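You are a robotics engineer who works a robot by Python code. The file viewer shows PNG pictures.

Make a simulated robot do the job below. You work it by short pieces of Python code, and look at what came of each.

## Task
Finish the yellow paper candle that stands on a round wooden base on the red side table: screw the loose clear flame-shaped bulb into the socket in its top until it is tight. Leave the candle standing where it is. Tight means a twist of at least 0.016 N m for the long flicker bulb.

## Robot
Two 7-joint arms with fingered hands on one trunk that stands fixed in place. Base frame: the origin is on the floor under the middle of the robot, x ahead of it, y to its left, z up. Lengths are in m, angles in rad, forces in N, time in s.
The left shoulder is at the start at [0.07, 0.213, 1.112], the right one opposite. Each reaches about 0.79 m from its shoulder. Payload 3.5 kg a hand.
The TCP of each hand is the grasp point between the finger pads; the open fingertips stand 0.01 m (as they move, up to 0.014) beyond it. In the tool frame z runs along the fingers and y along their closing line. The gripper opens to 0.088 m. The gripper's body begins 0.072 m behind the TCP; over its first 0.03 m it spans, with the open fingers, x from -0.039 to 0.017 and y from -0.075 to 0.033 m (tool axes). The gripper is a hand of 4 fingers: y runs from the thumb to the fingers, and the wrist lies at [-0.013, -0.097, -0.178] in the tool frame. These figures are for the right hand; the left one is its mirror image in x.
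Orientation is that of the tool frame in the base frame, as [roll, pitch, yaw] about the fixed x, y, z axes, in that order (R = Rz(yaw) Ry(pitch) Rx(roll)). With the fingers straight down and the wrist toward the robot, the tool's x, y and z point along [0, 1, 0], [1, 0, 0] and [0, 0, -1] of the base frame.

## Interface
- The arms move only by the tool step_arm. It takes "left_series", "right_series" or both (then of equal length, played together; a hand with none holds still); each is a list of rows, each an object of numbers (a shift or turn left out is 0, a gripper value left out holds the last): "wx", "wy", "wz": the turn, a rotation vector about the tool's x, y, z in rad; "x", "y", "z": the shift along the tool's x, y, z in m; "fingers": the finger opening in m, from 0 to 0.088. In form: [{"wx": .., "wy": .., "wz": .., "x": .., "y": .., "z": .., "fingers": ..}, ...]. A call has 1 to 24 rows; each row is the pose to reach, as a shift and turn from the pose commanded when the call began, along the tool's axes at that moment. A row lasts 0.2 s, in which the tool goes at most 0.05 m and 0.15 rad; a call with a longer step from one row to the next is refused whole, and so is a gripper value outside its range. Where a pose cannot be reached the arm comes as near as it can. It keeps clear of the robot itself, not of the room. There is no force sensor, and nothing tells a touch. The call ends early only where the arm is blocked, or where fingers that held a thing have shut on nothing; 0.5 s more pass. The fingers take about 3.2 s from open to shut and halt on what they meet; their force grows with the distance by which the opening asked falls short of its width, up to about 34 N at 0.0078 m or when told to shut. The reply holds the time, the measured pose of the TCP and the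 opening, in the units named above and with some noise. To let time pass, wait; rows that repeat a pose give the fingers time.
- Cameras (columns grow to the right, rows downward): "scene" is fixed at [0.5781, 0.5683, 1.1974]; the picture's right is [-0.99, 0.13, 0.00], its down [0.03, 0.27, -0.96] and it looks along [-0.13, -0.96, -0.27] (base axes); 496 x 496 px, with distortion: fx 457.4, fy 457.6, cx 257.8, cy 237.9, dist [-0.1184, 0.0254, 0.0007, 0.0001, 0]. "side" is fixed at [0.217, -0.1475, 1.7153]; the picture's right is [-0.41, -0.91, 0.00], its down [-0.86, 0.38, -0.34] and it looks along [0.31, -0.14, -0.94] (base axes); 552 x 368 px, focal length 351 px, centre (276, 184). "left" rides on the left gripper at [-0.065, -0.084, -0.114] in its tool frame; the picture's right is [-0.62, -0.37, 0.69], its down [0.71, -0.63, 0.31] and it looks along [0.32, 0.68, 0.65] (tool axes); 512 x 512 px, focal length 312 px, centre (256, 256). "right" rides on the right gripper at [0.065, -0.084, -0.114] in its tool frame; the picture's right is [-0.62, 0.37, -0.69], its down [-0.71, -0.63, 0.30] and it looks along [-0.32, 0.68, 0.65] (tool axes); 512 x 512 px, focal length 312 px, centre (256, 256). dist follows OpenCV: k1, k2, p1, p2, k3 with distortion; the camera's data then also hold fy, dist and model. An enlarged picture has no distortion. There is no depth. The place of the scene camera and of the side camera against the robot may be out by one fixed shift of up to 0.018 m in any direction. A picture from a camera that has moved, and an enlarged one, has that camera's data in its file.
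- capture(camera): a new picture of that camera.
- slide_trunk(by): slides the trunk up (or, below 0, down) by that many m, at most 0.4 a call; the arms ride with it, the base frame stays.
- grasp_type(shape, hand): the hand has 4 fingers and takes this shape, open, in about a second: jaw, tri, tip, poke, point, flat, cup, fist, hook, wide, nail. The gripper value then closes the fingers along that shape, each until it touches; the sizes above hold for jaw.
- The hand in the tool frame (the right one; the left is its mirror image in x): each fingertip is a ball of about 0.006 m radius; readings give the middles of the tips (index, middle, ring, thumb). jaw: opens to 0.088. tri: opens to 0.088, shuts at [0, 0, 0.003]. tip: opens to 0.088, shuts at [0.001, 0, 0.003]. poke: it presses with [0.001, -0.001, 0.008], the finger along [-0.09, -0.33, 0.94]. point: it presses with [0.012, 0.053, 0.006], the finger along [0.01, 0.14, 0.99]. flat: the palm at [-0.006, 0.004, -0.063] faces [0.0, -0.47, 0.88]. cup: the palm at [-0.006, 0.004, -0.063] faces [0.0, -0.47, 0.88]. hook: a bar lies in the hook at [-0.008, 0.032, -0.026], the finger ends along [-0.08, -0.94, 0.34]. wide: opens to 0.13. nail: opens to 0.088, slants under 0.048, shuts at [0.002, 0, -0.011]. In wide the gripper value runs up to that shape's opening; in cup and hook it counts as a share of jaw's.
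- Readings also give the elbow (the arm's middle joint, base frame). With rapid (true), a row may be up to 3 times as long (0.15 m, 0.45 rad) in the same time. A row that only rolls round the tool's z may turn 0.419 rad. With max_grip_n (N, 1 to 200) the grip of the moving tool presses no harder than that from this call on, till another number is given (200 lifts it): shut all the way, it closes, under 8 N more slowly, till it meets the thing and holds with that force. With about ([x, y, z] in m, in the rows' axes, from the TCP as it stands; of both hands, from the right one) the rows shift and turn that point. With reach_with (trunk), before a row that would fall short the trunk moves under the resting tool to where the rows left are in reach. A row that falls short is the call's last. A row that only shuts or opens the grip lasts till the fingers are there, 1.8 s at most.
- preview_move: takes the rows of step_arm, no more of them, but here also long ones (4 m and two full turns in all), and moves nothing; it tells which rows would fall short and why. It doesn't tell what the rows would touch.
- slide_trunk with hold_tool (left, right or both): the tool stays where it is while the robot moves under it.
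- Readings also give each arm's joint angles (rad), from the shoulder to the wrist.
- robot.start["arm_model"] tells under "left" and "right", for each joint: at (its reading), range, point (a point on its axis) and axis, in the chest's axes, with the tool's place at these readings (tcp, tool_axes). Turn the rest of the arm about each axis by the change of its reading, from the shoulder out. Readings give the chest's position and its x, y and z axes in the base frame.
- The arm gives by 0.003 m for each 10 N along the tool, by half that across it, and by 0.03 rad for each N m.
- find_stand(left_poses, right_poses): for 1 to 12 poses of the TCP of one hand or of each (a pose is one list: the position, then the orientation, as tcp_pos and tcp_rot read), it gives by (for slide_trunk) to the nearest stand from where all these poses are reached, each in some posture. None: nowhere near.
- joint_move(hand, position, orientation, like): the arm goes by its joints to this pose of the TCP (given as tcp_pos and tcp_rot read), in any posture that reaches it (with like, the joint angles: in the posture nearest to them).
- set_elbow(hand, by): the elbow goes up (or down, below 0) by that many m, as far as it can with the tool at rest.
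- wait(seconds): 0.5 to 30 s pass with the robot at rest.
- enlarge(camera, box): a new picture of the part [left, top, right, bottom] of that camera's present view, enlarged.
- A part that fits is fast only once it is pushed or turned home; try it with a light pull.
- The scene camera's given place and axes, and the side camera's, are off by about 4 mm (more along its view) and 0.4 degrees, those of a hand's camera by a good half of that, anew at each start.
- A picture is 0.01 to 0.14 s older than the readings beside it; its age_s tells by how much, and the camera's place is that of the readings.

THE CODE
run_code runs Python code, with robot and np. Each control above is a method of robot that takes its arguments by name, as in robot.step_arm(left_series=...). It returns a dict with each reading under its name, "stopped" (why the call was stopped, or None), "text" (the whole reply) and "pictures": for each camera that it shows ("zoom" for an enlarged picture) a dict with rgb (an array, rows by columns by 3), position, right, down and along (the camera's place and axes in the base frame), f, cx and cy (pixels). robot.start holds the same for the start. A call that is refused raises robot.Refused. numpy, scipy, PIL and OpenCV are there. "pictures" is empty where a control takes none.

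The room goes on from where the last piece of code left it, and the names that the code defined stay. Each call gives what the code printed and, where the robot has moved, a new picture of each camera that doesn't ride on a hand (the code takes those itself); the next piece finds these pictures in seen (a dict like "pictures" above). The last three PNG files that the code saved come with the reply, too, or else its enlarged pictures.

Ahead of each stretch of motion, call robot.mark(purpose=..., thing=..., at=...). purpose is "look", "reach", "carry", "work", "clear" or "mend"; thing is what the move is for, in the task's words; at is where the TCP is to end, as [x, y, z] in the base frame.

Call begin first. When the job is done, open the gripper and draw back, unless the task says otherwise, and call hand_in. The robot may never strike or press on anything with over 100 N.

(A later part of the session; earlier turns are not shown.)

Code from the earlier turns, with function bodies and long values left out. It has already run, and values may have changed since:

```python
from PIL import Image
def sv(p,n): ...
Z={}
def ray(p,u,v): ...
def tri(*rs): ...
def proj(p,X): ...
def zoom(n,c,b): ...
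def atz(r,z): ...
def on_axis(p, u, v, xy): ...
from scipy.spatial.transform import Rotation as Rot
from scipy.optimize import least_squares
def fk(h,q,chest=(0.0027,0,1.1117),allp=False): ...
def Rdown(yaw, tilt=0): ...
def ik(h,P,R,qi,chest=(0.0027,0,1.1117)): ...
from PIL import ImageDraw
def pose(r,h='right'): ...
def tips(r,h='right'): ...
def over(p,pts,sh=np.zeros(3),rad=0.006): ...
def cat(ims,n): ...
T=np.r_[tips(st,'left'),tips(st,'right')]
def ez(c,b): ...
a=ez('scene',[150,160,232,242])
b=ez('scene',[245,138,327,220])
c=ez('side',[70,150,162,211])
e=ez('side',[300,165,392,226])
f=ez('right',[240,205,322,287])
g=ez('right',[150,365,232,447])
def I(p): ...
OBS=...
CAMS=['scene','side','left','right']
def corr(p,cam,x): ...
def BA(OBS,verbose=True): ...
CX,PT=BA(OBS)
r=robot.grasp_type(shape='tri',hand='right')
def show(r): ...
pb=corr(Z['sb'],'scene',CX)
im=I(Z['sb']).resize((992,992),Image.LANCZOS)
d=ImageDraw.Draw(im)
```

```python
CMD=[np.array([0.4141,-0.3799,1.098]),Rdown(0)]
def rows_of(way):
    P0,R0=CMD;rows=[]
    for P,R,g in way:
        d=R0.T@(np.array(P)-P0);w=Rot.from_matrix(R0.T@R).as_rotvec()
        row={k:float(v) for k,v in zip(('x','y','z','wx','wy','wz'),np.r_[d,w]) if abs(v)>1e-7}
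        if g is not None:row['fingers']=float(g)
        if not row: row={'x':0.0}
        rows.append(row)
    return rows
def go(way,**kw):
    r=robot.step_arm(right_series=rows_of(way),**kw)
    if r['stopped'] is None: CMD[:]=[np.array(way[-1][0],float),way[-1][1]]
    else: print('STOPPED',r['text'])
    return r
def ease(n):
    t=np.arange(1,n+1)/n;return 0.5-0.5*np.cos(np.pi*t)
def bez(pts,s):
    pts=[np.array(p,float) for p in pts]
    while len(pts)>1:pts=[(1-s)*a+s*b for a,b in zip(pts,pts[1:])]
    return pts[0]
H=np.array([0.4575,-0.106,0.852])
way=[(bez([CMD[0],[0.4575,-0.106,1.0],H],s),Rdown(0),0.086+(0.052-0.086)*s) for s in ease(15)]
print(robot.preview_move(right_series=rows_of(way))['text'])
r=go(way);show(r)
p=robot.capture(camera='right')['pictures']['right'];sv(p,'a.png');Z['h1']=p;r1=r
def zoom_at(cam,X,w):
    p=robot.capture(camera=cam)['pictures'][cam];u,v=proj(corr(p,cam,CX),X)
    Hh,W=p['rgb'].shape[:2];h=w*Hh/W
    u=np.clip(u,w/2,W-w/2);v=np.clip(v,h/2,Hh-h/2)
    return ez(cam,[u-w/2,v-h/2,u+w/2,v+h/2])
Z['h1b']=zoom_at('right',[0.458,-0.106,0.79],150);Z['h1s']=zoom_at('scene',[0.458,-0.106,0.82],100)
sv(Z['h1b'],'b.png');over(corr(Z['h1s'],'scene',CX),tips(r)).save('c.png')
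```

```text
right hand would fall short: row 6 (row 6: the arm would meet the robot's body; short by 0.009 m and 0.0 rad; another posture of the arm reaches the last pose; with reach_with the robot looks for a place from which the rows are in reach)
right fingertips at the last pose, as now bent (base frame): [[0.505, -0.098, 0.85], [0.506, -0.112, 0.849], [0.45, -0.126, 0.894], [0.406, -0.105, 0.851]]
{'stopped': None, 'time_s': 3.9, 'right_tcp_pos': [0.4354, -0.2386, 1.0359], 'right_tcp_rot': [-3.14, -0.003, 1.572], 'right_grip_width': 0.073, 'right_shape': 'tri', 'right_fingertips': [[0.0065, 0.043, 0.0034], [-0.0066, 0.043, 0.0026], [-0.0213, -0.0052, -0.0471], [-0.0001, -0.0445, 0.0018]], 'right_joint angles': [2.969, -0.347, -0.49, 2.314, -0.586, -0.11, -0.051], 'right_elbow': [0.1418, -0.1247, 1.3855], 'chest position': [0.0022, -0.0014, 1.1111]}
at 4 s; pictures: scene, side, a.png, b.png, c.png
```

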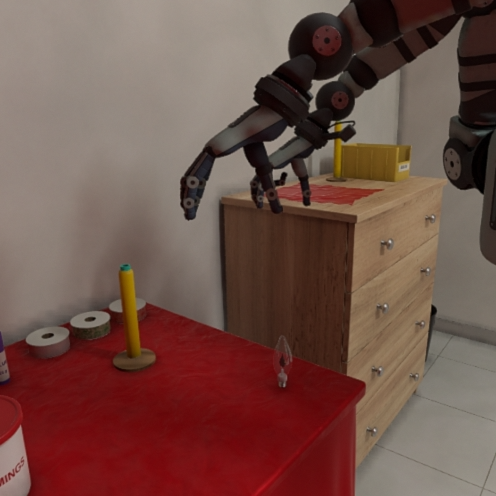

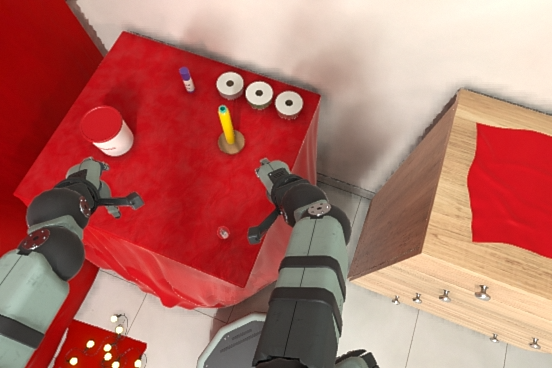

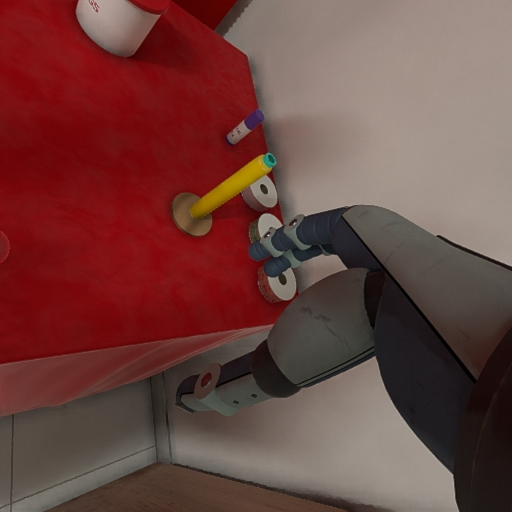

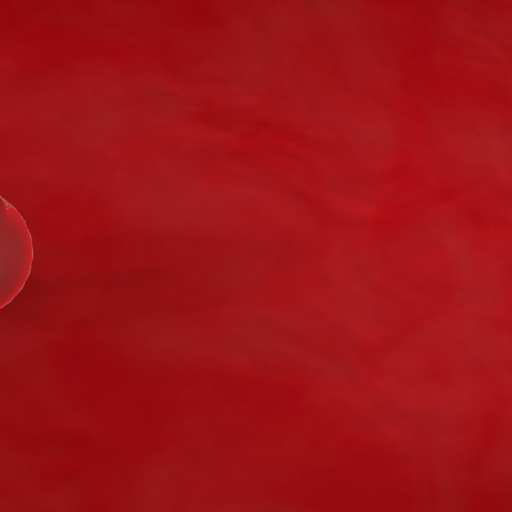

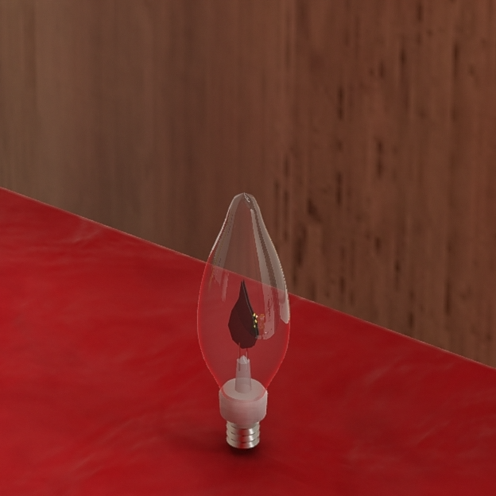

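```python
print(r['text']);print(way[5][0])
pv=robot.preview_move(right_series=[{'x':0}]);print(pv);print(tips(r).round(4))
CMD[:]=[np.array([0.4354,-0.2386,1.0359]),Rdown(0)]
for yaw in (0,15,30,45):
  for mid in ([0.4575,-0.106,0.95],[0.46,-0.17,0.92],[0.49,-0.2,0.95]):
    way=[(bez([CMD[0],mid,H],s),Rdown(np.radians(yaw)*s),0.073+(0.052-0.073)*s) for s in ease(11)]
    print(yaw,mid,robot.preview_move(right_series=rows_of(way))['text'].split('\n')[0])
Z['h1k']=zoom_at('right',PT['sock'],84);Z['h1g']=zoom_at('right',PT['glue'],84);Z['h1f']=zoom_at('scene',CMD[0],82)
cat([I(Z['h1k']),I(Z['h1g']),over(corr(Z['h1f'],'scene',CX),tips(r))],'a.png')
```

```text
time_s: 3.9
left_tcp_pos: [0.545, 0.044, 1.0855]
left_tcp_rot: [-3.139, -0.003, 1.57]
left_grip_width: 0.0877
left_shape: jaw
left_fingertips: [[-0.0047, 0.0489, 0.0019], [0.0092, 0.0499, 0.0032], [0.0236, 0.05, -0.0005], [-0.0001, -0.0501, 0.0009]]
left_joint angles: [2.716, -0.031, 0.606, 1.66, 0.565, -0.424, 0.089]
left_elbow: [0.2145, 0.1886, 1.3712]
right_tcp_pos: [0.4354, -0.2386, 1.0359]
right_tcp_rot: [-3.14, -0.003, 1.572]
right_grip_width: 0.073
right_shape: tri
right_fingertips: [[0.0065, 0.043, 0.0034], [-0.0066, 0.043, 0.0026], [-0.0213, -0.0052, -0.0471], [-0.0001, -0.0445, 0.0018]]
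right_joint angles: [2.969, -0.347, -0.49, 2.314, -0.586, -0.11, -0.051]
right_elbow: [0.1418, -0.1247, 1.3855]
right hand out of reach, approached as far as the arm can: row 6 (row 6: the arm would meet the robot's body; short by 0.02 m and 0.0 rad)
right joints allow a turn about the tool's z of: [0.0, -2.269]
trunk travel left (down, up): [-0.675, 0.165]
chest position: [0.0022, -0.0014, 1.1111]
chest axes: [[1.0, 0.0, -0.0024], [0.0, 1.0, 0.0004], [0.0024, -0.0004, 1.0]]
[ 0.43890825 -0.22333366  1.02431545]
{'stopped': None, 'text': 'every row is in reach\nright fingertips at the last pose, as now bent (base frame): [[0.478, -0.233, 1.032], [0.478, -0.247, 1.032], [0.429, -0.261, 1.082], [0.391, -0.24, 1.033]]', 'every row is in reach': '', 'right fingertips at the last pose, as now bent (base frame)': [[0.478, -0.233, 1.032], [0.478, -0.247, 1.032], [0.429, -0.261, 1.082], [0.391, -0.24, 1.033]], 'pictures': {}}
[[ 0.4784 -0.232   1.0325]
 [ 0.4784 -0.2451  1.0332]
 [ 0.4303 -0.26    1.0829]
 [ 0.3909 -0.2387  1.0342]]
0 [0.4575, -0.106, 0.95] every row is in reach
0 [0.46, -0.17, 0.92] every row is in reach
0 [0.49, -0.2, 0.95] every row is in reach
15 [0.4575, -0.106, 0.95] every row is in reach
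15 [0.46, -0.17, 0.92] every row is in reach
15 [0.49, -0.2, 0.95] every row is in reach
30 [0.4575, -0.106, 0.95] every row is in reach
30 [0.46, -0.17, 0.92] every row is in reach
30 [0.49, -0.2, 0.95] every row is in reach
45 [0.4575, -0.106, 0.95] every row is in reach
45 [0.46, -0.17, 0.92] every row is in reach
45 [0.49, -0.2, 0.95] every row is in reach
at 4 s; pictures: scene, side, a.png
```

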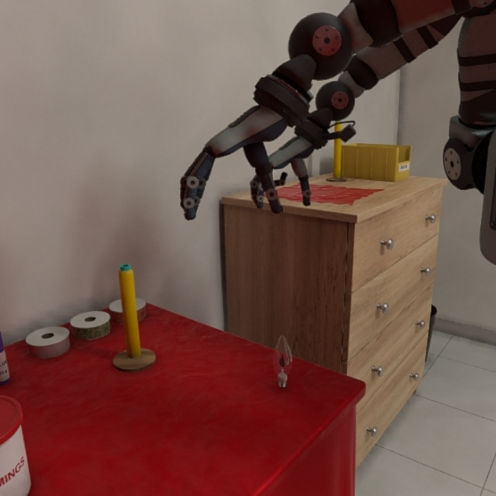

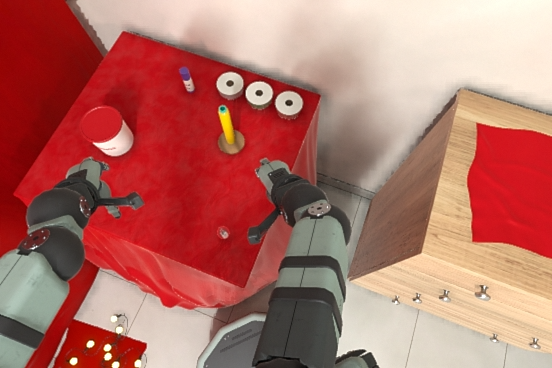

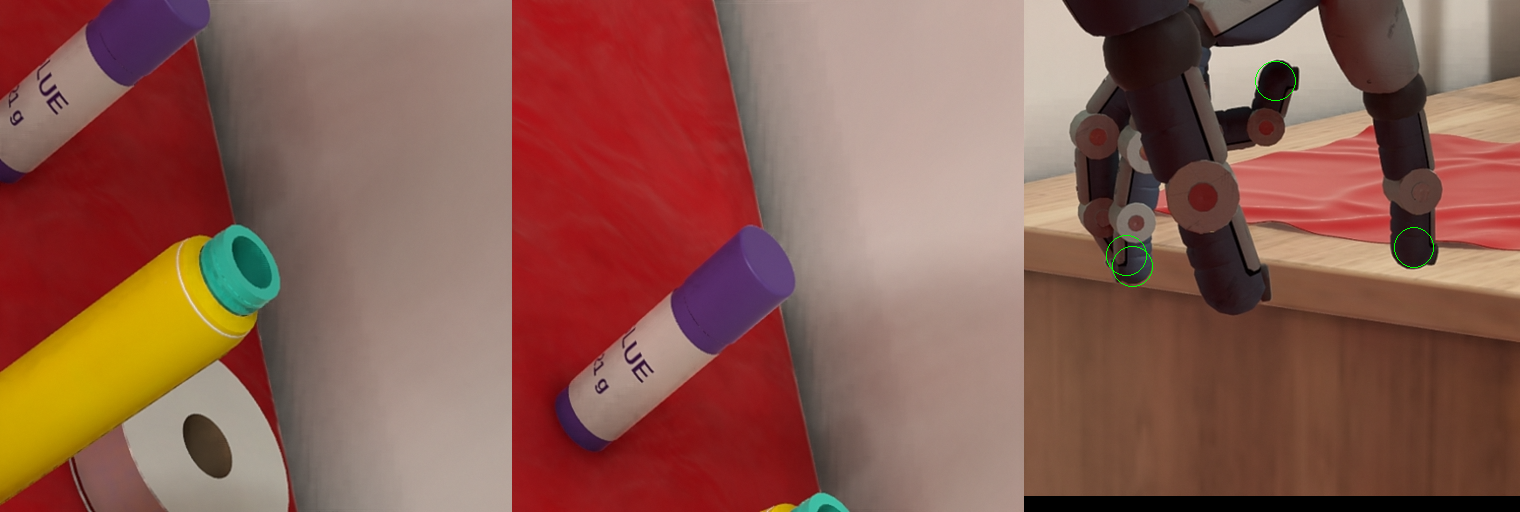

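```python
T1=tips(r1)
OBS+=[('right',Z['h1k'],'sock',252,262.5,3),('right',Z['h1k'],'r1',207.5,446,3),('right',Z['h1g'],'glue',769-512,258,3),('scene',Z['h1f'],T1[3],1414-1024,247,2.5),('scene',Z['h1f'],T1[0],1132-1024,265,2.5)]
def go(way,check=True,**kw):
    rows=rows_of(way)
    if check:
        t=robot.preview_move(right_series=rows)['text']
        if not t.startswith('every row is in reach'): raise RuntimeError(t)
    r=robot.step_arm(right_series=rows,**kw)
    if r['stopped'] is None and 'out of reach' not in r['text']: CMD[:]=[np.array(way[-1][0],float),way[-1][1]]
    else:
        CMD[:]=list(pose(r));raise RuntimeError(r['text'])
    return r
way=[(bez([CMD[0],[0.465,-0.15,0.94],H],s),Rdown(0),0.073+(0.052-0.073)*s) for s in ease(10)]
r=r2=go(way);show(r)
p=robot.capture(camera='right')['pictures']['right'];sv(p,'a.png');Z['h2']=p
Z['h2b']=zoom_at('right',[0.458,-0.106,0.79],150);Z['h2s']=zoom_at('scene',[0.458,-0.106,0.82],100)
over(corr(Z['h2b'],'right',CX),[PT['btip'],PT['bcol']],rad=0.001).save('b.png');over(corr(Z['h2s'],'scene',CX),tips(r)).save('c.png')
```

```text
{'stopped': None, 'time_s': 7.0, 'right_tcp_pos': [0.4573, -0.1068, 0.8503], 'right_tcp_rot': [-3.14, -0.001, 1.572], 'right_grip_width': 0.0511, 'right_shape': 'tri', 'right_fingertips': [[0.0065, 0.0315, 0.0045], [-0.0087, 0.0317, 0.0026], [-0.0213, -0.0052, -0.0471], [0.0001, -0.0314, 0.0017]], 'right_joint angles': [2.421, -0.187, 0.325, 2.22, 0.307, 0.424, 0.379], 'right_elbow': [0.2839, -0.1487, 1.3105], 'chest position': [0.0026, -0.0004, 1.1128]}
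at 7 s; pictures: scene, side, a.png, b.png, c.png
```

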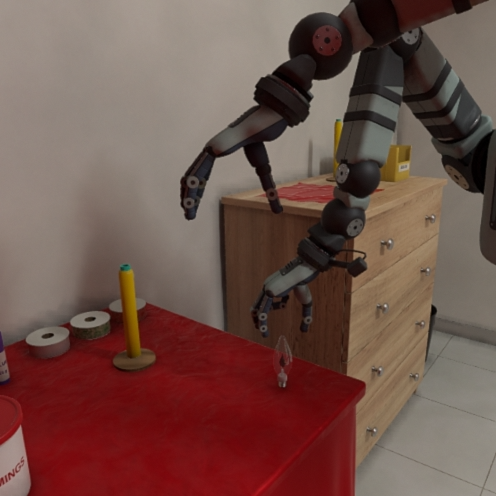

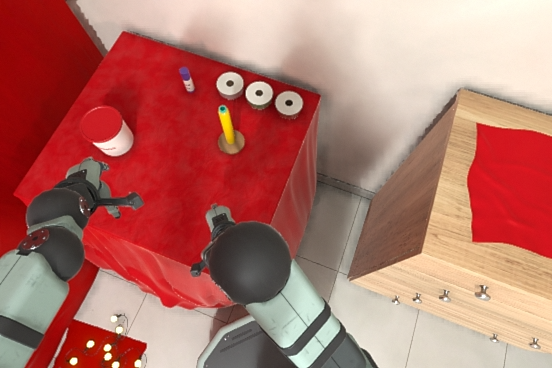

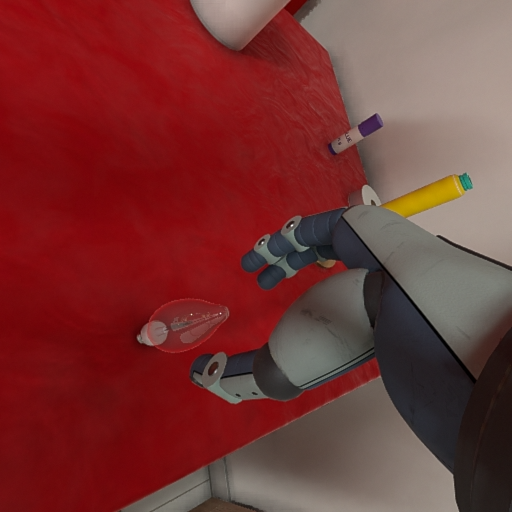

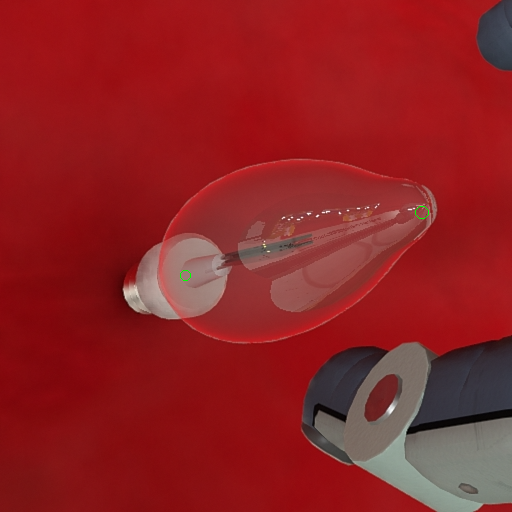

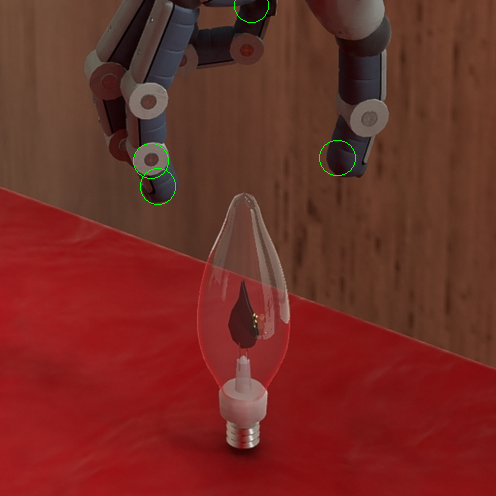

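```python
Z['h2k']=zoom_at('right',PT['sock'],84);Z['h2c']=zoom_at('right',PT['bcol'],84);Z['h2t']=zoom_at('right',PT['btip'],84)
cat([over(corr(Z[n],'right',CX),[PT['sock'],PT['btip'],PT['bcol']],rad=0.0005) for n in('h2k','h2c','h2t')],'a.png')
rr=robot.capture(camera='right');print(rr.keys())
```

```text
dict_keys(['stopped', 'text', 'taken', 'pictures'])
at 7 s; pictures: a.png
```

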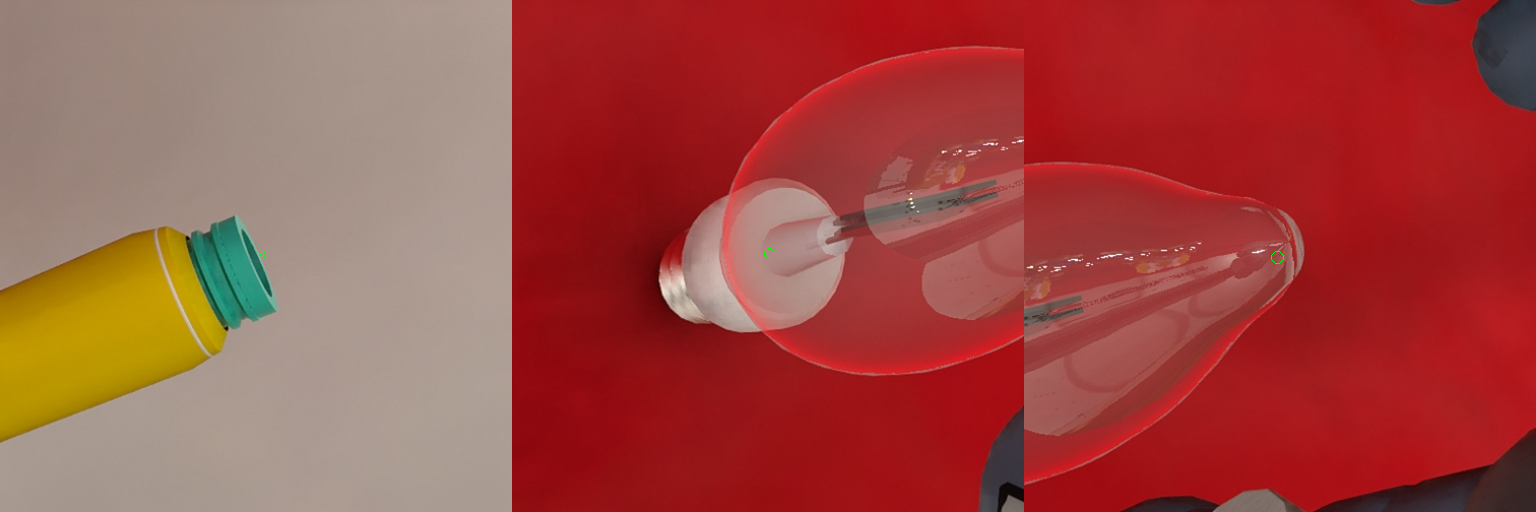

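```python
T2=tips(r2)
OBS+=[('right',Z['h2k'],'sock',256.5,264,3),('right',Z['h2c'],'bcol',782-512,254,3),('right',Z['h2t'],'btip',1288-1024,247,5),('scene',Z['h2s'],T2[3],341,159,2.5),('scene',Z['h2s'],T2[0],158,186,2.5)]
CX,PT=BA(OBS)
ps=np.array([robot.capture(camera='right')['pictures']['right']['position'] for i in range(4)]);print(ps)
P,R=pose(r2);print(R.T@(ps[0]-P));P,R=pose(r1);print(R.T@(Z['h1']['position']-P))
print(robot.preview_move(right_series=[{'x':0}])['text'],T2.round(4))
```

```text
cost 43.60037194904558 n 65
[[ 0.0006  0.0005 -0.0014  0.0037 -0.0036  0.0065]
 [ 0.0004 -0.0015  0.0017  0.0036  0.0041  0.0005]
 [-0.0022 -0.0034 -0.0067  0.0011  0.0015  0.0023]
 [-0.0005  0.0006 -0.0044 -0.0003  0.0019 -0.0019]] [ 0.0067 -0.0032 -0.0038]
bcol [ 0.4584 -0.1068  0.7627] [0.0005 0.0005 0.0007]
btip [ 0.4586 -0.1071  0.8378] [0.0005 0.0006 0.0007]
glue [ 0.9556 -0.1778  0.8349] [0.0019 0.001  0.0015]
r1 [ 0.9063 -0.2987  0.767 ] [0.0012 0.0011 0.0011]
r2 [ 0.8354 -0.3692  0.7675] [0.0011 0.0012 0.0011]
r3 [ 0.7622 -0.4391  0.7709] [0.0029 0.0015 0.0037]
sock [ 0.7237 -0.2277  0.9323] [0.0006 0.0007 0.0005]
[1.2 0.2 0.7 0.3 0.2 0.4 0.1 0.2 0.2 0.8 0.6 0.2 0.3 0.2 0.2 0.2 0.3 0.8
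 0.4 0.3 0.4 0.7 0.6 0.3 0.9 0.5 1.6 0.3 1.1 1.2 1.5 0.3 0.1 1.4 0.7 0.4
 0.4 0.4 0.7 0.6 0.4 0.8 0.7]
[[ 0.3739 -0.0428  0.9641]
 [ 0.3739 -0.0428  0.9641]
 [ 0.3739 -0.0428  0.9641]
 [ 0.3739 -0.0428  0.9641]]
[ 0.06421411 -0.08350394 -0.11360299]
[ 0.06424007 -0.0831035  -0.11317558]
every row is in reach
right fingertips at the last pose, as now bent (base frame): [[0.489, -0.1, 0.847], [0.489, -0.115, 0.848], [0.451, -0.128, 0.898], [0.425, -0.107, 0.849]] [[ 0.4888 -0.1003  0.8458]
 [ 0.489  -0.1155  0.8476]
 [ 0.4522 -0.1282  0.8974]
 [ 0.4259 -0.1067  0.8487]]
at 7 s; pictures: scene, side
```

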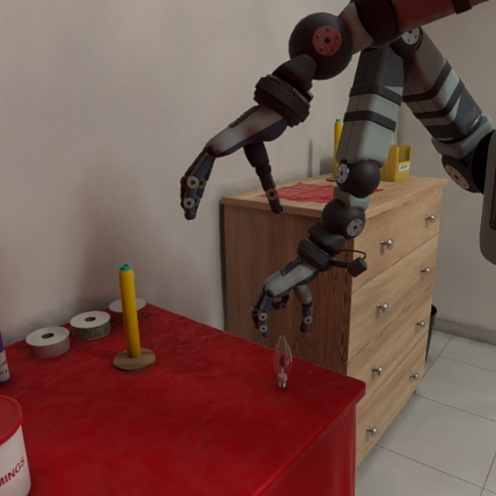

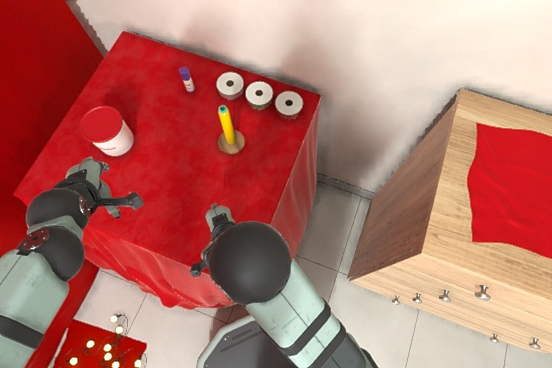

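```python
CMD[0]=np.array([0.4572,-0.1067,0.8506])
G=np.array([0.4579,-0.1062,0.7915]);P0=CMD[0].copy()
robot.mark(purpose='reach',thing='flame-shaped bulb',at=G.tolist())
r=r3=go([(P0+(G-P0)*s,Rdown(0),0.052+(0.040-0.052)*s) for s in ease(6)]);show(r)
Z['h3b']=zoom_at('right',[0.458,-0.106,0.79],230);Z['h3s']=zoom_at('scene',[0.458,-0.106,0.79],82)
T3=tips(r);print(T3.round(4));print('gaps',np.linalg.norm(T3[:,:2]-[0.4585,-0.1069],axis=1)-0.022)
cat([over(corr(Z['h3b'],'right',CX),[PT['btip'],PT['bcol']],rad=0.001),over(corr(Z['h3s'],'scene',CX),T3)],'a.png')
```

```text
{'stopped': None, 'time_s': 8.5, 'right_tcp_pos': [0.4575, -0.1072, 0.7922], 'right_tcp_rot': [-3.14, -0.001, 1.572], 'right_grip_width': 0.0403, 'right_shape': 'tri', 'right_fingertips': [[0.0076, 0.0258, 0.0043], [-0.0075, 0.0259, 0.0032], [-0.0213, -0.0052, -0.0471], [-0.0002, -0.0249, 0.0022]], 'right_joint angles': [2.194, -0.176, 0.319, 2.131, 0.38, 0.552, 0.374], 'right_elbow': [0.3187, -0.1529, 1.2582], 'chest position': [0.0027, -0.0002, 1.1123]}
[[ 0.4833 -0.0996  0.7879]
 [ 0.4834 -0.1147  0.789 ]
 [ 0.4524 -0.1286  0.8393]
 [ 0.4326 -0.1074  0.79  ]]
gaps [0.0038467  0.00408653 0.00049588 0.00390859]
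at 9 s; pictures: scene, side, a.png
```

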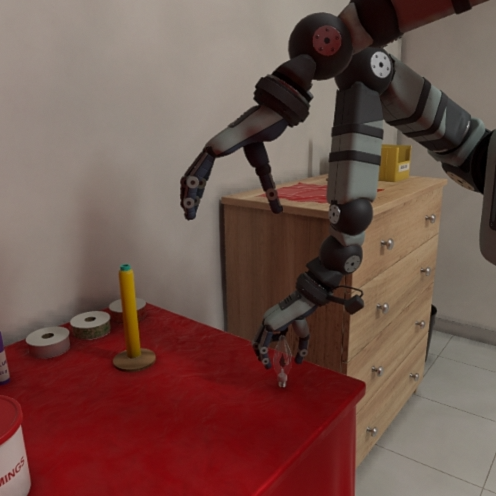

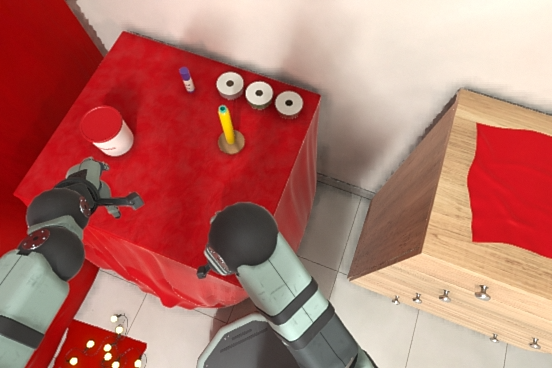

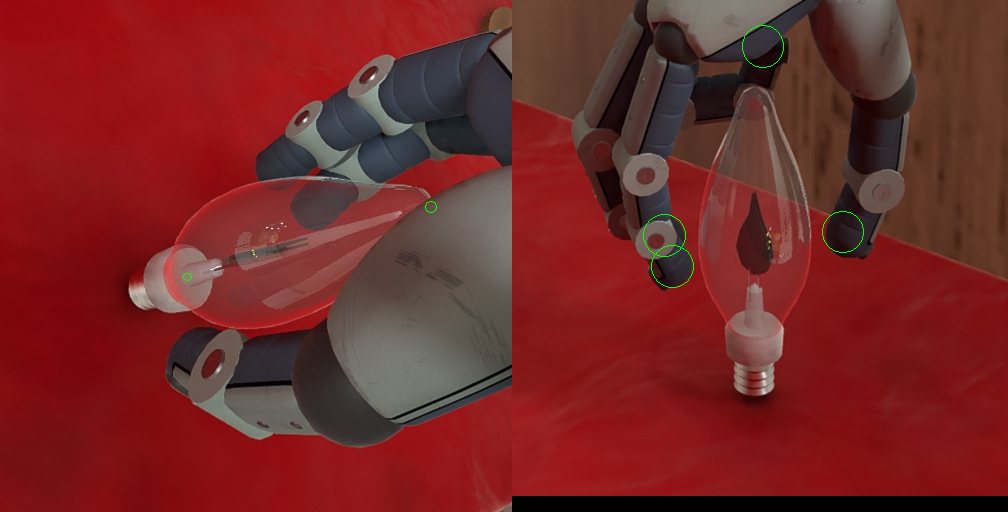

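```python
Z['h3c']=zoom_at('right',[0.4585,-0.1069,0.755],84)
r=r4=robot.step_arm(right_series=[{'fingers':0.0}],max_grip_n=5);print(r['text'])
Z['h4b']=zoom_at('right',[0.458,-0.106,0.79],230);Z['h4s']=zoom_at('scene',[0.458,-0.106,0.79],82);Z['h4c']=zoom_at('right',[0.4585,-0.1069,0.755],84)
cat([over(corr(Z['h4b'],'right',CX),[PT['btip'],PT['bcol']],rad=0.001),over(corr(Z['h4s'],'scene',CX),[PT['btip'],PT['bcol']],rad=0.001)],'a.png')
cat([I(Z['h3c']),I(Z['h4c'])],'b.png')
```

```text
time_s: 10.0
left_tcp_pos: [0.546, 0.0452, 1.0854]
left_tcp_rot: [-3.139, -0.003, 1.57]
left_grip_width: 0.0877
left_shape: jaw
left_fingertips: [[-0.0047, 0.0489, 0.0019], [0.0092, 0.0499, 0.0032], [0.0236, 0.05, -0.0005], [-0.0001, -0.0501, 0.0009]]
left_joint angles: [2.717, -0.031, 0.606, 1.662, 0.565, -0.424, 0.091]
left_elbow: [0.2145, 0.1886, 1.3712]
right_tcp_pos: [0.4576, -0.1073, 0.7924]
right_tcp_rot: [-3.14, -0.001, 1.572]
right_grip_width: 0.024
right_shape: tri
right_fingertips: [[0.0084, 0.0172, 0.0043], [-0.0073, 0.0182, 0.003], [-0.0212, -0.0059, -0.0503], [0.0004, -0.021, 0.003]]
right_joint angles: [2.194, -0.176, 0.319, 2.131, 0.38, 0.552, 0.374]
right_elbow: [0.3187, -0.1529, 1.2582]
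right joints allow a turn about the tool's z of: [3.84, -3.491]
trunk travel left (down, up): [-0.675, 0.165]
chest position: [0.0027, -0.0003, 1.1123]
chest axes: [[1.0, 0.0, -0.0031], [0.0, 1.0, 0.0], [0.0031, 0.0, 1.0]]
at 10 s; pictures: scene, side, a.png, b.png
```

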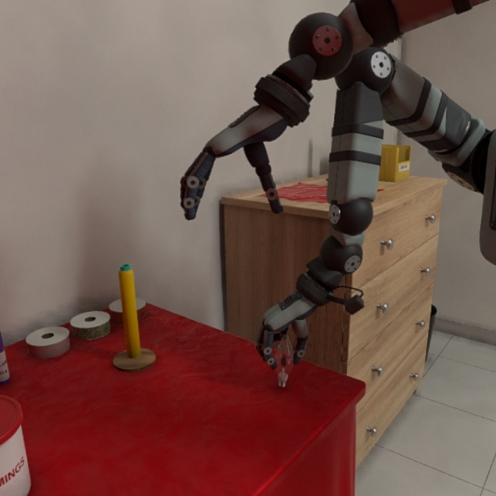

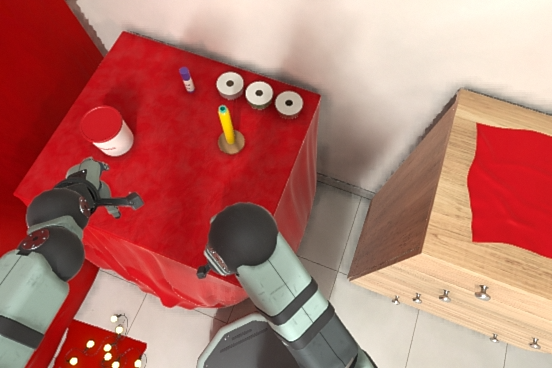

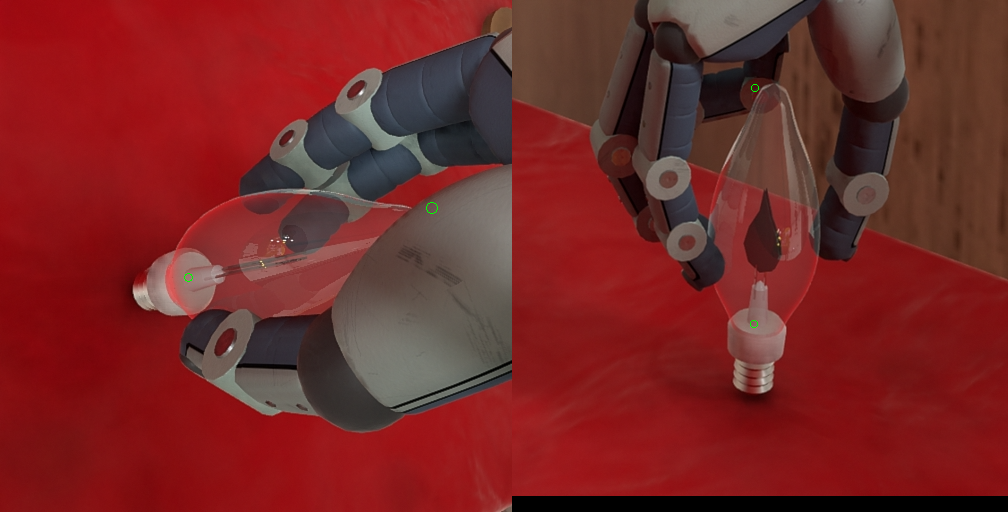

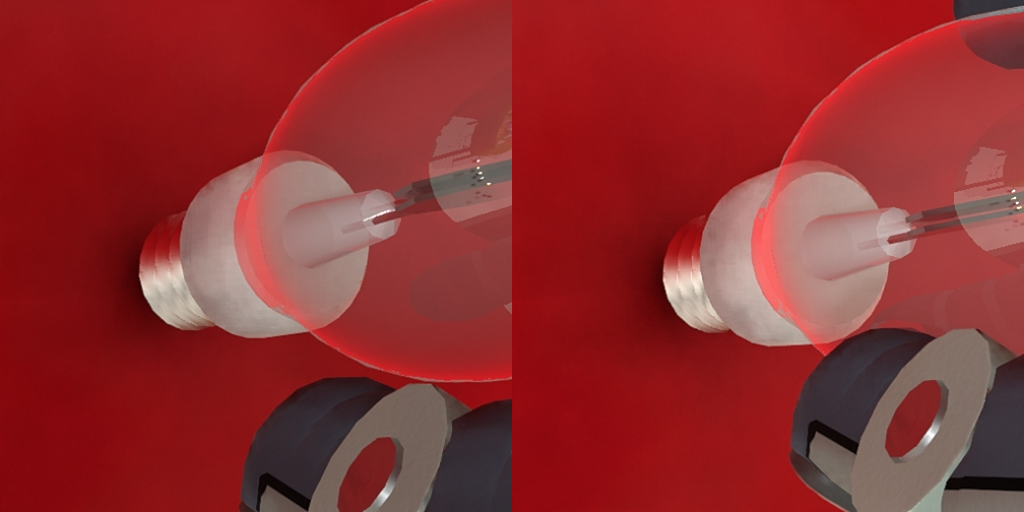

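```python
from scipy.interpolate import CubicSpline
from scipy.ndimage import map_coordinates,gaussian_filter
HK=np.array([0,0.008,0.017,0.027,0.038,0.048,0.058,0.066,0.072]);RK=np.array([0.0078,0.0123,0.0152,0.0160,0.0152,0.0127,0.0090,0.0060,0.0042])
def sil(p,O,A,hs,rs,ds):
    C=np.array(p['position'])-O;cz=C@A;e1=C-cz*A;rho=np.linalg.norm(e1);e1/=rho;e2=np.cross(A,e1)
    c=(rs-ds*(hs-cz))/rho;ok=np.abs(c)<0.95;c=np.clip(c,-.999,.999);s=np.sqrt(1-c*c);U=[];N=[]
    for sg in(1,-1):
        rad=np.outer(c,e1)+sg*np.outer(s,e2);X=O+np.outer(hs,A)+rad*rs[:,None];n=rad-np.outer(ds,A)
        u=proj(p,X).T;u2=proj(p,X+1e-4*n).T;nn=u2-u;U.append(u);N.append(nn/np.linalg.norm(nn,axis=1)[:,None])
    return np.vstack(U),np.vstack(N),np.r_[ok,ok]
def bulb_sil(p,O,A,RK_=None):
    sp=CubicSpline(HK,RK if RK_ is None else RK_);h=np.arange(0.004,0.0715,0.0015)
    hc=np.arange(-0.008,-0.0005,0.001);ht=np.arange(-0.018,-0.0115,0.001)
    return sil(p,O,A,np.r_[h,hc,ht],np.r_[sp(h),0*hc+0.0083,0*ht+0.0057],np.r_[sp(h,1),0*hc,0*ht])
def edges(p,U,N,w):
    im=gaussian_filter(np.asarray(p['rgb']).astype(float),(0.8,0.8,0));t=np.arange(-w,w+.01,0.25);out=[];st=[]
    for u,n in zip(U,N):
        tt=np.array([-n[1],n[0]]);pr=0
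        for k in(-1.5,0,1.5):
            xy=u+np.outer(t,n)+k*tt-0.5
            pr=pr+np.array([map_coordinates(im[...,c],[xy[:,1],xy[:,0]],order=1,mode='nearest') for c in range(3)])/3
        g=np.linalg.norm(np.gradient(pr,axis=1),axis=0)*4;i=np.argmax(np.minimum(g,25+0.02*g)*np.exp(-0.5*(t/w)**2));out.append(u+t[i]*n);st.append(g[i])
    return np.array(out),np.array(st)
def axis(a): v=np.array([a[0],a[1],1.]);return v/np.linalg.norm(v)
def fit_bulb(pics,O,A,fn=None,ws=(10,6,4,3)):
    x=np.r_[O,A[0]/A[2],A[1]/A[2]];fn=fn or bulb_sil
    for w in ws:
        E=[]
        for p in pics:
            U,N,ok=fn(p,x[:3],axis(x[3:]));e,s=edges(p,U,N,w);hh,ww=p['rgb'].shape[:2]
            E.append((e,N,ok&(s>2.5)&(U>3).all(1)&(U[:,0]<ww-3)&(U[:,1]<hh-3)))
        def f(x): return np.concatenate([(((fn(p,x[:3],axis(x[3:]))[0]-e)*N).sum(1))[m] for p,(e,N,m) in zip(pics,E)])
        s=least_squares(f,x,loss='cauchy',f_scale=1.0,x_scale=[.001]*3+[.02]*2);x=s.x
    return x[:3],axis(x[3:]),np.median(np.abs(s.fun))
def draw(p,O,A,fn=None,im=None):
    im=im or I(p);d=ImageDraw.Draw(im);U,N,ok=(fn or bulb_sil)(p,O,A)
    for u in U[ok]:d.rectangle([u[0]-.5,u[1]-.5,u[0]+.5,u[1]+.5],fill=(0,255,0))
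    return im
cs=lambda n:corr(Z[n],'scene',CX);cr=lambda n:corr(Z[n],'right',CX);cl=lambda n:corr(Z[n],'left',CX)
pics=[cs('sb'),cr('h2b')]
O,A,e=fit_bulb(pics,PT['bcol'],np.array([0,0,1.]));print(O,A,e)
for it in range(2):
    E=[(edges(p,*bulb_sil(p,O,A)[:2],3),)+bulb_sil(p,O,A)[1:] for p in pics]
    s=least_squares(lambda k:np.concatenate([((bulb_sil(p,O,A,k)[0]-e[0])*N).sum(1)[ok] for p,(e,N,ok) in zip(pics,E)]),RK,loss='cauchy',x_scale=.001);RK=s.x
    O,A,e=fit_bulb(pics,O,A,ws=(3,3));print(RK.round(4),O,A,e)
ims=[draw(p,O,A) for p in pics]
print('h3',fit_bulb([cs('h3s'),cr('h3b')],O,A))
pics=[cs('h4s'),cr('h4b')]
O4,A4,e=fit_bulb(pics,O+[-0.001,0,0.0005],axis([-0.05,0]));print('h4',O4,A4,e)
P,R=pose(r4);Ot=R.T@(O4-P);At=R.T@A4;print('in tool',Ot,At)
cat(ims,'a.png');cat([draw(p,O4,A4) for p in pics],'b.png')
```

```text
[ 0.45842035 -0.10657453  0.76386487] [0.00296737 0.00274132 0.99999184] 0.26694277303173974
[0.0085 0.012  0.015  0.016  0.0151 0.0127 0.009  0.006  0.0044] [ 0.45845109 -0.10658698  0.76386445] [0.00250804 0.00289854 0.99999265] 0.21861155946781377
[0.0079 0.0118 0.0151 0.016  0.0151 0.0127 0.009  0.006  0.0045] [ 0.45848584 -0.10659849  0.76382227] [0.00205123 0.00287371 0.99999377] 0.05510129621758074
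h3 (array([ 0.4584507 , -0.1065835 ,  0.76364026]), array([0.00347163, 0.00306785, 0.99998927]), np.float64(0.06106452522026784))
h4 [ 0.4573821  -0.10714097  0.76397432] [-0.05628529  0.00373636  0.99840774] 0.15135535185094665
in tool [ 0.00013086 -0.00017244  0.02842613] [ 0.00480251 -0.05787079 -0.99831253]
at 10 s; pictures: a.png, b.png
```

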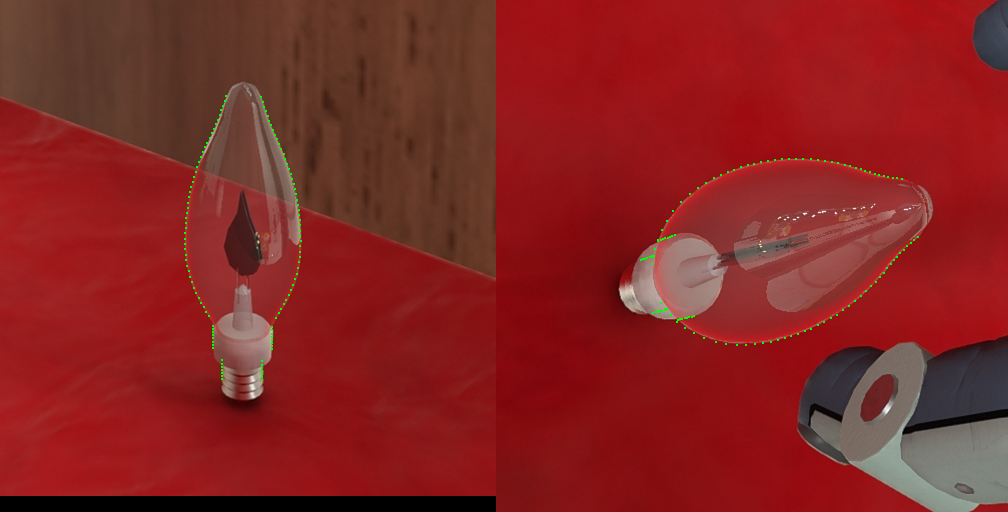

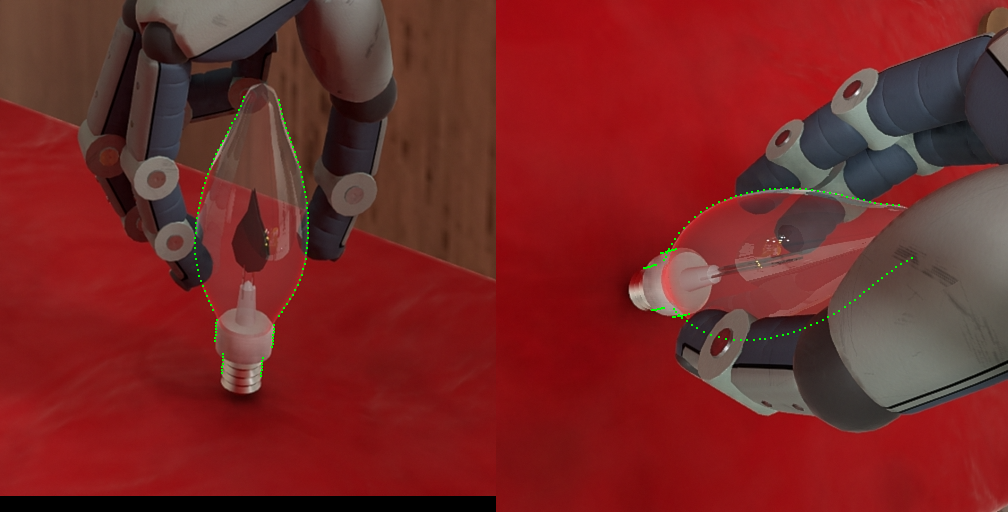

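```python
S=PT['sock'].copy()
def align(a,b):
    v=np.cross(a,b);s=np.linalg.norm(v);return np.eye(3) if s<1e-9 else Rot.from_rotvec(v/s*np.arctan2(s,a@b)).as_matrix()
def Rz(a): return Rot.from_euler('z',a).as_matrix()
def tool_for(Ob,yaw,Ot,At):
    R0=Rdown(0);R=Rz(yaw)@align(R0@At,np.array([0,0,1.]))@R0
    return np.array(Ob)-R@Ot,R
def slerp(Ra,Rb,s): return Ra@Rot.from_rotvec(s*Rot.from_matrix(Ra.T@Rb).as_rotvec()).as_matrix()
def carry(yaw):
    Pe,Re=tool_for([S[0],S[1],S[2]+0.0235+0.010],np.radians(yaw),Ot,At)
    P0=CMD[0]
    return [(bez([P0,P0+[0,0,0.14],[0.56,-0.15,1.03],Pe+[-0.03,0.012,0.035],Pe],s),slerp(CMD[1],Re,np.clip((s-0.08)/0.88,0,1)),None) for s in ease(18)]
for yaw in(15,20,25,30,35):
    w=carry(yaw);print(yaw,robot.preview_move(right_series=rows_of(w))['text'].split('\n')[0], ik('right',w[-1][0],w[-1][1],np.array([1.9,0,-0.1,0.6,0,-0.5,0])))
print(np.array([x[0] for x in carry(20)]).round(3))
for yaw in(-30,-35,-40,-45,-50):
    print(yaw,ik('right',*tool_for([S[0],S[1],S[2]+0.018],np.radians(yaw),Ot,At),np.array([1.9,0,-0.1,0.6,0,-0.5,0])))
```

```text
15 every row is in reach (array([ 1.95246599,  0.12602487,  0.01815586,  0.53951343, -0.2316063 ,
       -0.84878468, -0.16979716]), np.float64(1.4561386050957525e-06))
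20 every row is in reach (array([ 1.90111244,  0.14981476,  0.07805178,  0.44280955, -0.2480461 ,
       -0.9191374 , -0.25755164]), np.float64(2.9435756880125356e-06))
25 every row is in reach (array([ 1.82853019,  0.16147155,  0.19718339,  0.30627829, -0.17470568,
       -1.02400797, -0.42625689]), np.float64(9.09623594358485e-06))
30 every row is in reach (array([ 1.77334480e+00,  1.51263793e-01,  3.40322318e-01,  1.95857174e-01,
       -4.01506946e-04, -1.10352692e+00, -6.87320830e-01]), np.float64(0.014569535187466957))
35 right hand would fall short: row 16, 17, 18 (row 16: the arm is stretched; short by 0.005 m and 0.017 rad; no clear posture reaches the last pose from here; it does with the tool turned by [0.297, -0.436, 0.0] rad about the base axes; with reach_with the robot looks for a place from which the rows are in reach) (array([ 1.76978591e+00,  1.62784428e-01,  3.81118604e-01,  1.95811065e-01,
       -2.97859670e-04, -1.11478101e+00, -7.82790474e-01]), np.float64(0.039592839025389494))
[[ 0.458 -0.106  0.796]
 [ 0.458 -0.106  0.808]
 [ 0.461 -0.107  0.828]
 [ 0.466 -0.11   0.853]
 [ 0.476 -0.114  0.882]
 [ 0.492 -0.121  0.913]
 [ 0.514 -0.131  0.942]
 [ 0.541 -0.143  0.968]
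 [ 0.572 -0.157  0.988]
 [ 0.605 -0.172  1.002]
 [ 0.636 -0.187  1.01 ]
 [ 0.664 -0.2    1.013]
 [ 0.687 -0.21   1.011]
 [ 0.704 -0.218  1.007]
 [ 0.715 -0.223  1.003]
 [ 0.721 -0.226  0.998]
 [ 0.725 -0.227  0.995]
 [ 0.726 -0.227  0.994]]
-30 (array([ 1.95819448, -0.09099823, -0.07813733,  0.6150207 ,  0.31309069,
       -0.82170704,  0.32074641]), np.float64(8.528478287786539e-07))
-35 (array([ 1.91962525, -0.11427061, -0.1164502 ,  0.5447681 ,  0.35178203,
       -0.88469937,  0.38664663]), np.float64(1.5076628040207709e-06))
-40 (array([ 1.87114351, -0.134366  , -0.18449528,  0.45773047,  0.35450435,
       -0.96781085,  0.48143225]), np.float64(2.848439841428123e-06))
-45 (array([ 1.81527597, -0.14372778, -0.28976653,  0.35622673,  0.2889224 ,
       -1.07149595,  0.63485588]), np.float64(6.140310581701527e-06))
-50 (array([ 1.74266258e+00, -1.11849770e-01, -4.65838129e-01,  1.96269112e-01,
        1.34254200e-03, -1.20861620e+00,  9.85489101e-01]), np.float64(0.0021797948114845476))
at 10 s; pictures: scene, side
```

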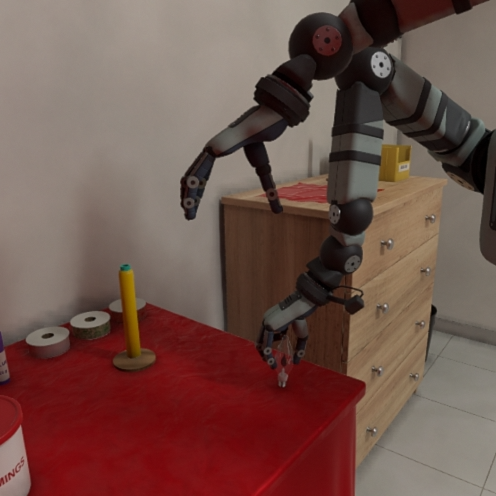

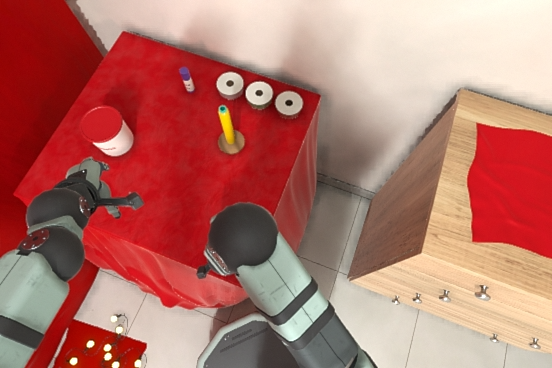

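```python
w=carry(22)
robot.mark(purpose='carry',thing='flame-shaped bulb',at=w[-1][0].round(4).tolist())
r=r5=go(w);show(r);print(CMD[0])
def look(tag,r,Og=None,Ag=None,save=True):
    P,R=pose(r)
    if Og is None: Og,Ag=P+R@Ot,R@At
    Z[tag+'s']=zoom_at('scene',Og+[0,0,0.012],82);Z[tag+'b']=zoom_at('right',Og+[0,0,0.012],230)
    Z[tag+'c']=zoom_at('right',S,84);Z[tag+'l']=ez('left',[430,0,512,82])
    pics=[cs(tag+'s'),cr(tag+'b')]
    O,A,e=fit_bulb(pics,Og,Ag)
    print(tag,'O',O.round(4),'A',A.round(3),'res %.2f'%e,'| tool',(R.T@(O-P)).round(4),(R.T@A).round(3),'| end-S',(O-0.0235*A-S).round(4))
    if save:
        cat([draw(p,O,A) for p in pics],'a.png');cat([over(cr(tag+'c'),[S],rad=.0005),over(cl(tag+'l'),[S],rad=.0005),over(cs(tag+'s'),[S],rad=.0005)],'b.png')
    return O,A
O5,A5=look('h5',r)
```

```text
{'stopped': None, 'time_s': 14.6, 'right_tcp_pos': [0.7247, -0.2282, 0.9938], 'right_tcp_rot': [-3.085, -0.008, 1.952], 'right_grip_width': 0.0207, 'right_shape': 'tri', 'right_fingertips': [[0.0078, 0.0158, 0.0046], [-0.0069, 0.0173, 0.0041], [-0.0218, -0.0049, -0.0526], [0.0011, -0.0196, 0.0023]], 'right_joint angles': [1.95, 0.169, 0.199, 0.538, -0.072, -0.897, -0.461], 'right_elbow': [0.3505, -0.2567, 1.1948], 'chest position': [0.0046, -0.0008, 1.1114]}
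[ 0.72549433 -0.22730568  0.99420789]
h5 O [ 0.7242 -0.2298  0.9571] A [0.028 0.021 0.999] res 0.76 | tool [-0.0016  0.001   0.0367] [ 0.017 -0.023 -1.   ] | end-S [-0.0002 -0.0026  0.0013]
at 15 s; pictures: scene, side, a.png, b.png
```

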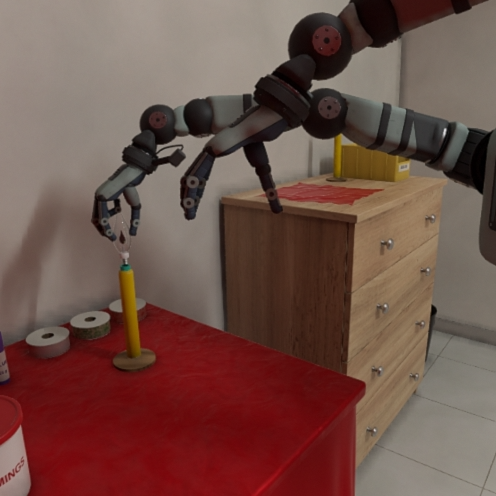

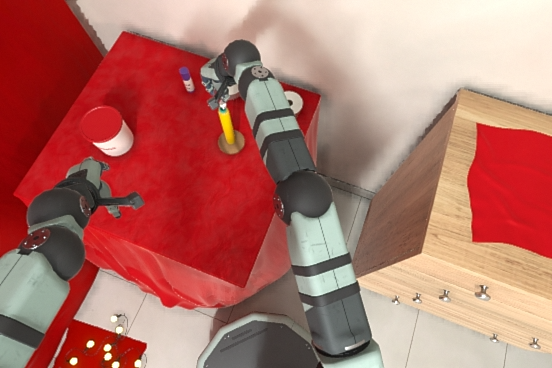

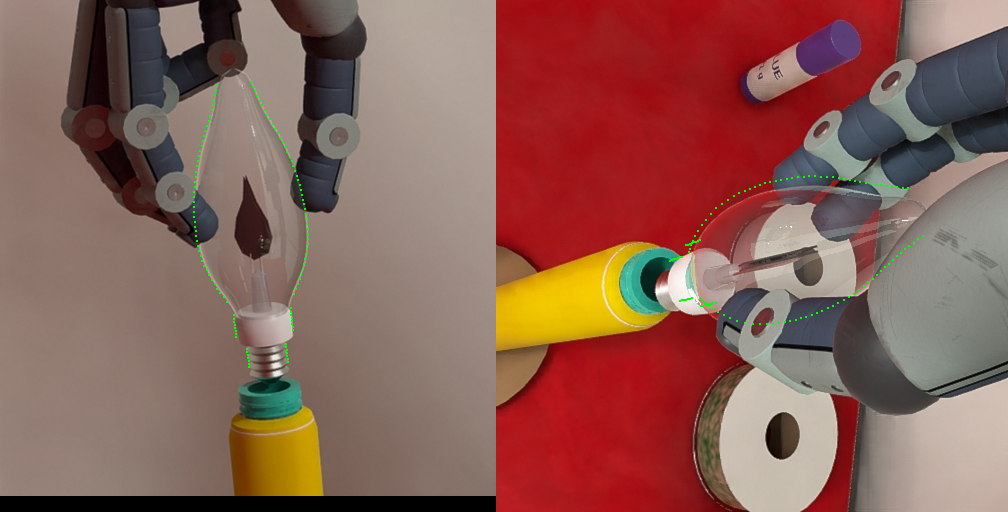

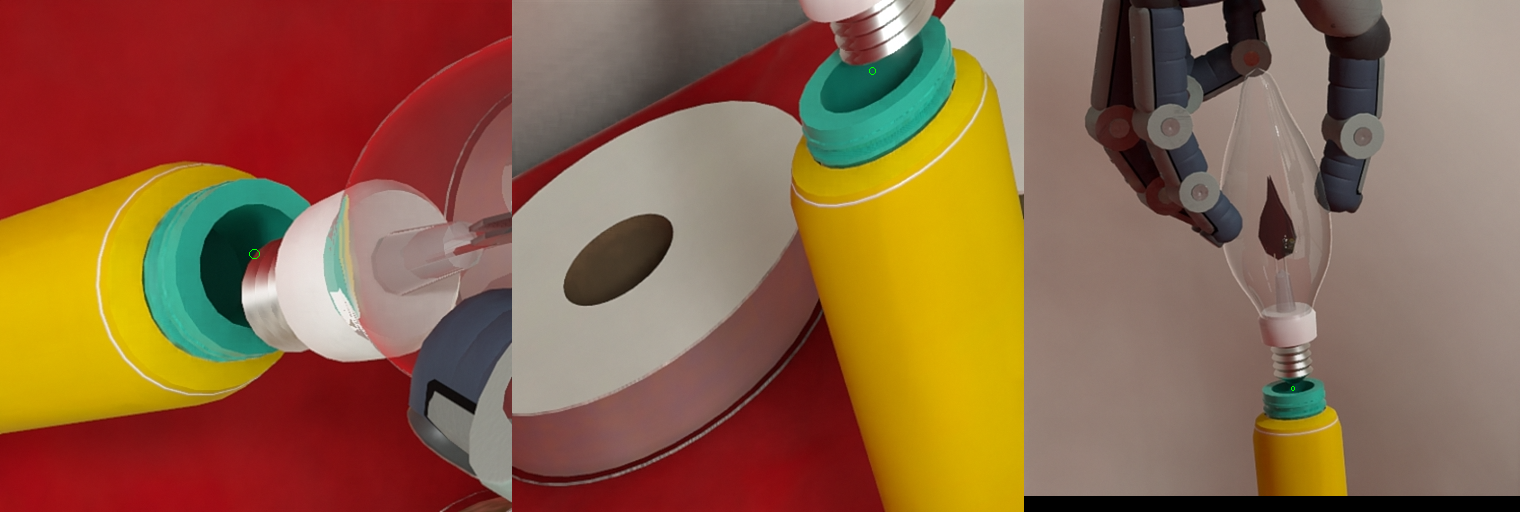

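```python
print('col',tri(ray(cr('h5c'),399,263),ray(cs('h5s'),263,310)))
print('sock',tri(ray(cr('h5c'),250,262),ray(cs('h5s'),270,387.5),ray(cl('h5l'),871-512,72)))
Og=tri(ray(cr('h5c'),399,263),ray(cs('h5s'),263,310))[0]+[0,0,0.001]
for a in ([0,0],[0.02,-0.02],[0.02,0.02]):
    print(fit_bulb([cs('h5s'),cr('h5b')],Og,axis(a)))
O6,A6=look('h6',r,Og,axis([0.02,-0.01]))
```

```text
col (array([ 0.7241, -0.2321,  0.956 ]), [0.0001, 0.0001])
sock (array([ 0.7233, -0.2278,  0.9325]), [0.0006, 0.0002, 0.0005])
(array([ 0.724411  , -0.23215784,  0.9555482 ]), array([0.02732788, 0.02695667, 0.99926299]), np.float64(0.4581444915010585))
(array([ 0.72442132, -0.23218865,  0.95558347]), array([0.02786286, 0.02567474, 0.99928198]), np.float64(0.4626489452210259))
(array([ 0.72442794, -0.23224015,  0.95537967]), array([0.02486084, 0.03476442, 0.99908627]), np.float64(0.4443705553737872))
h6 O [ 0.7244 -0.2321  0.9556] A [0.027 0.028 0.999] res 0.42 | tool [-0.0038  0.0004  0.0382] [ 0.024 -0.021 -0.999] | end-S [ 0.0001 -0.005  -0.0003]
at 15 s; pictures: a.png, b.png
```

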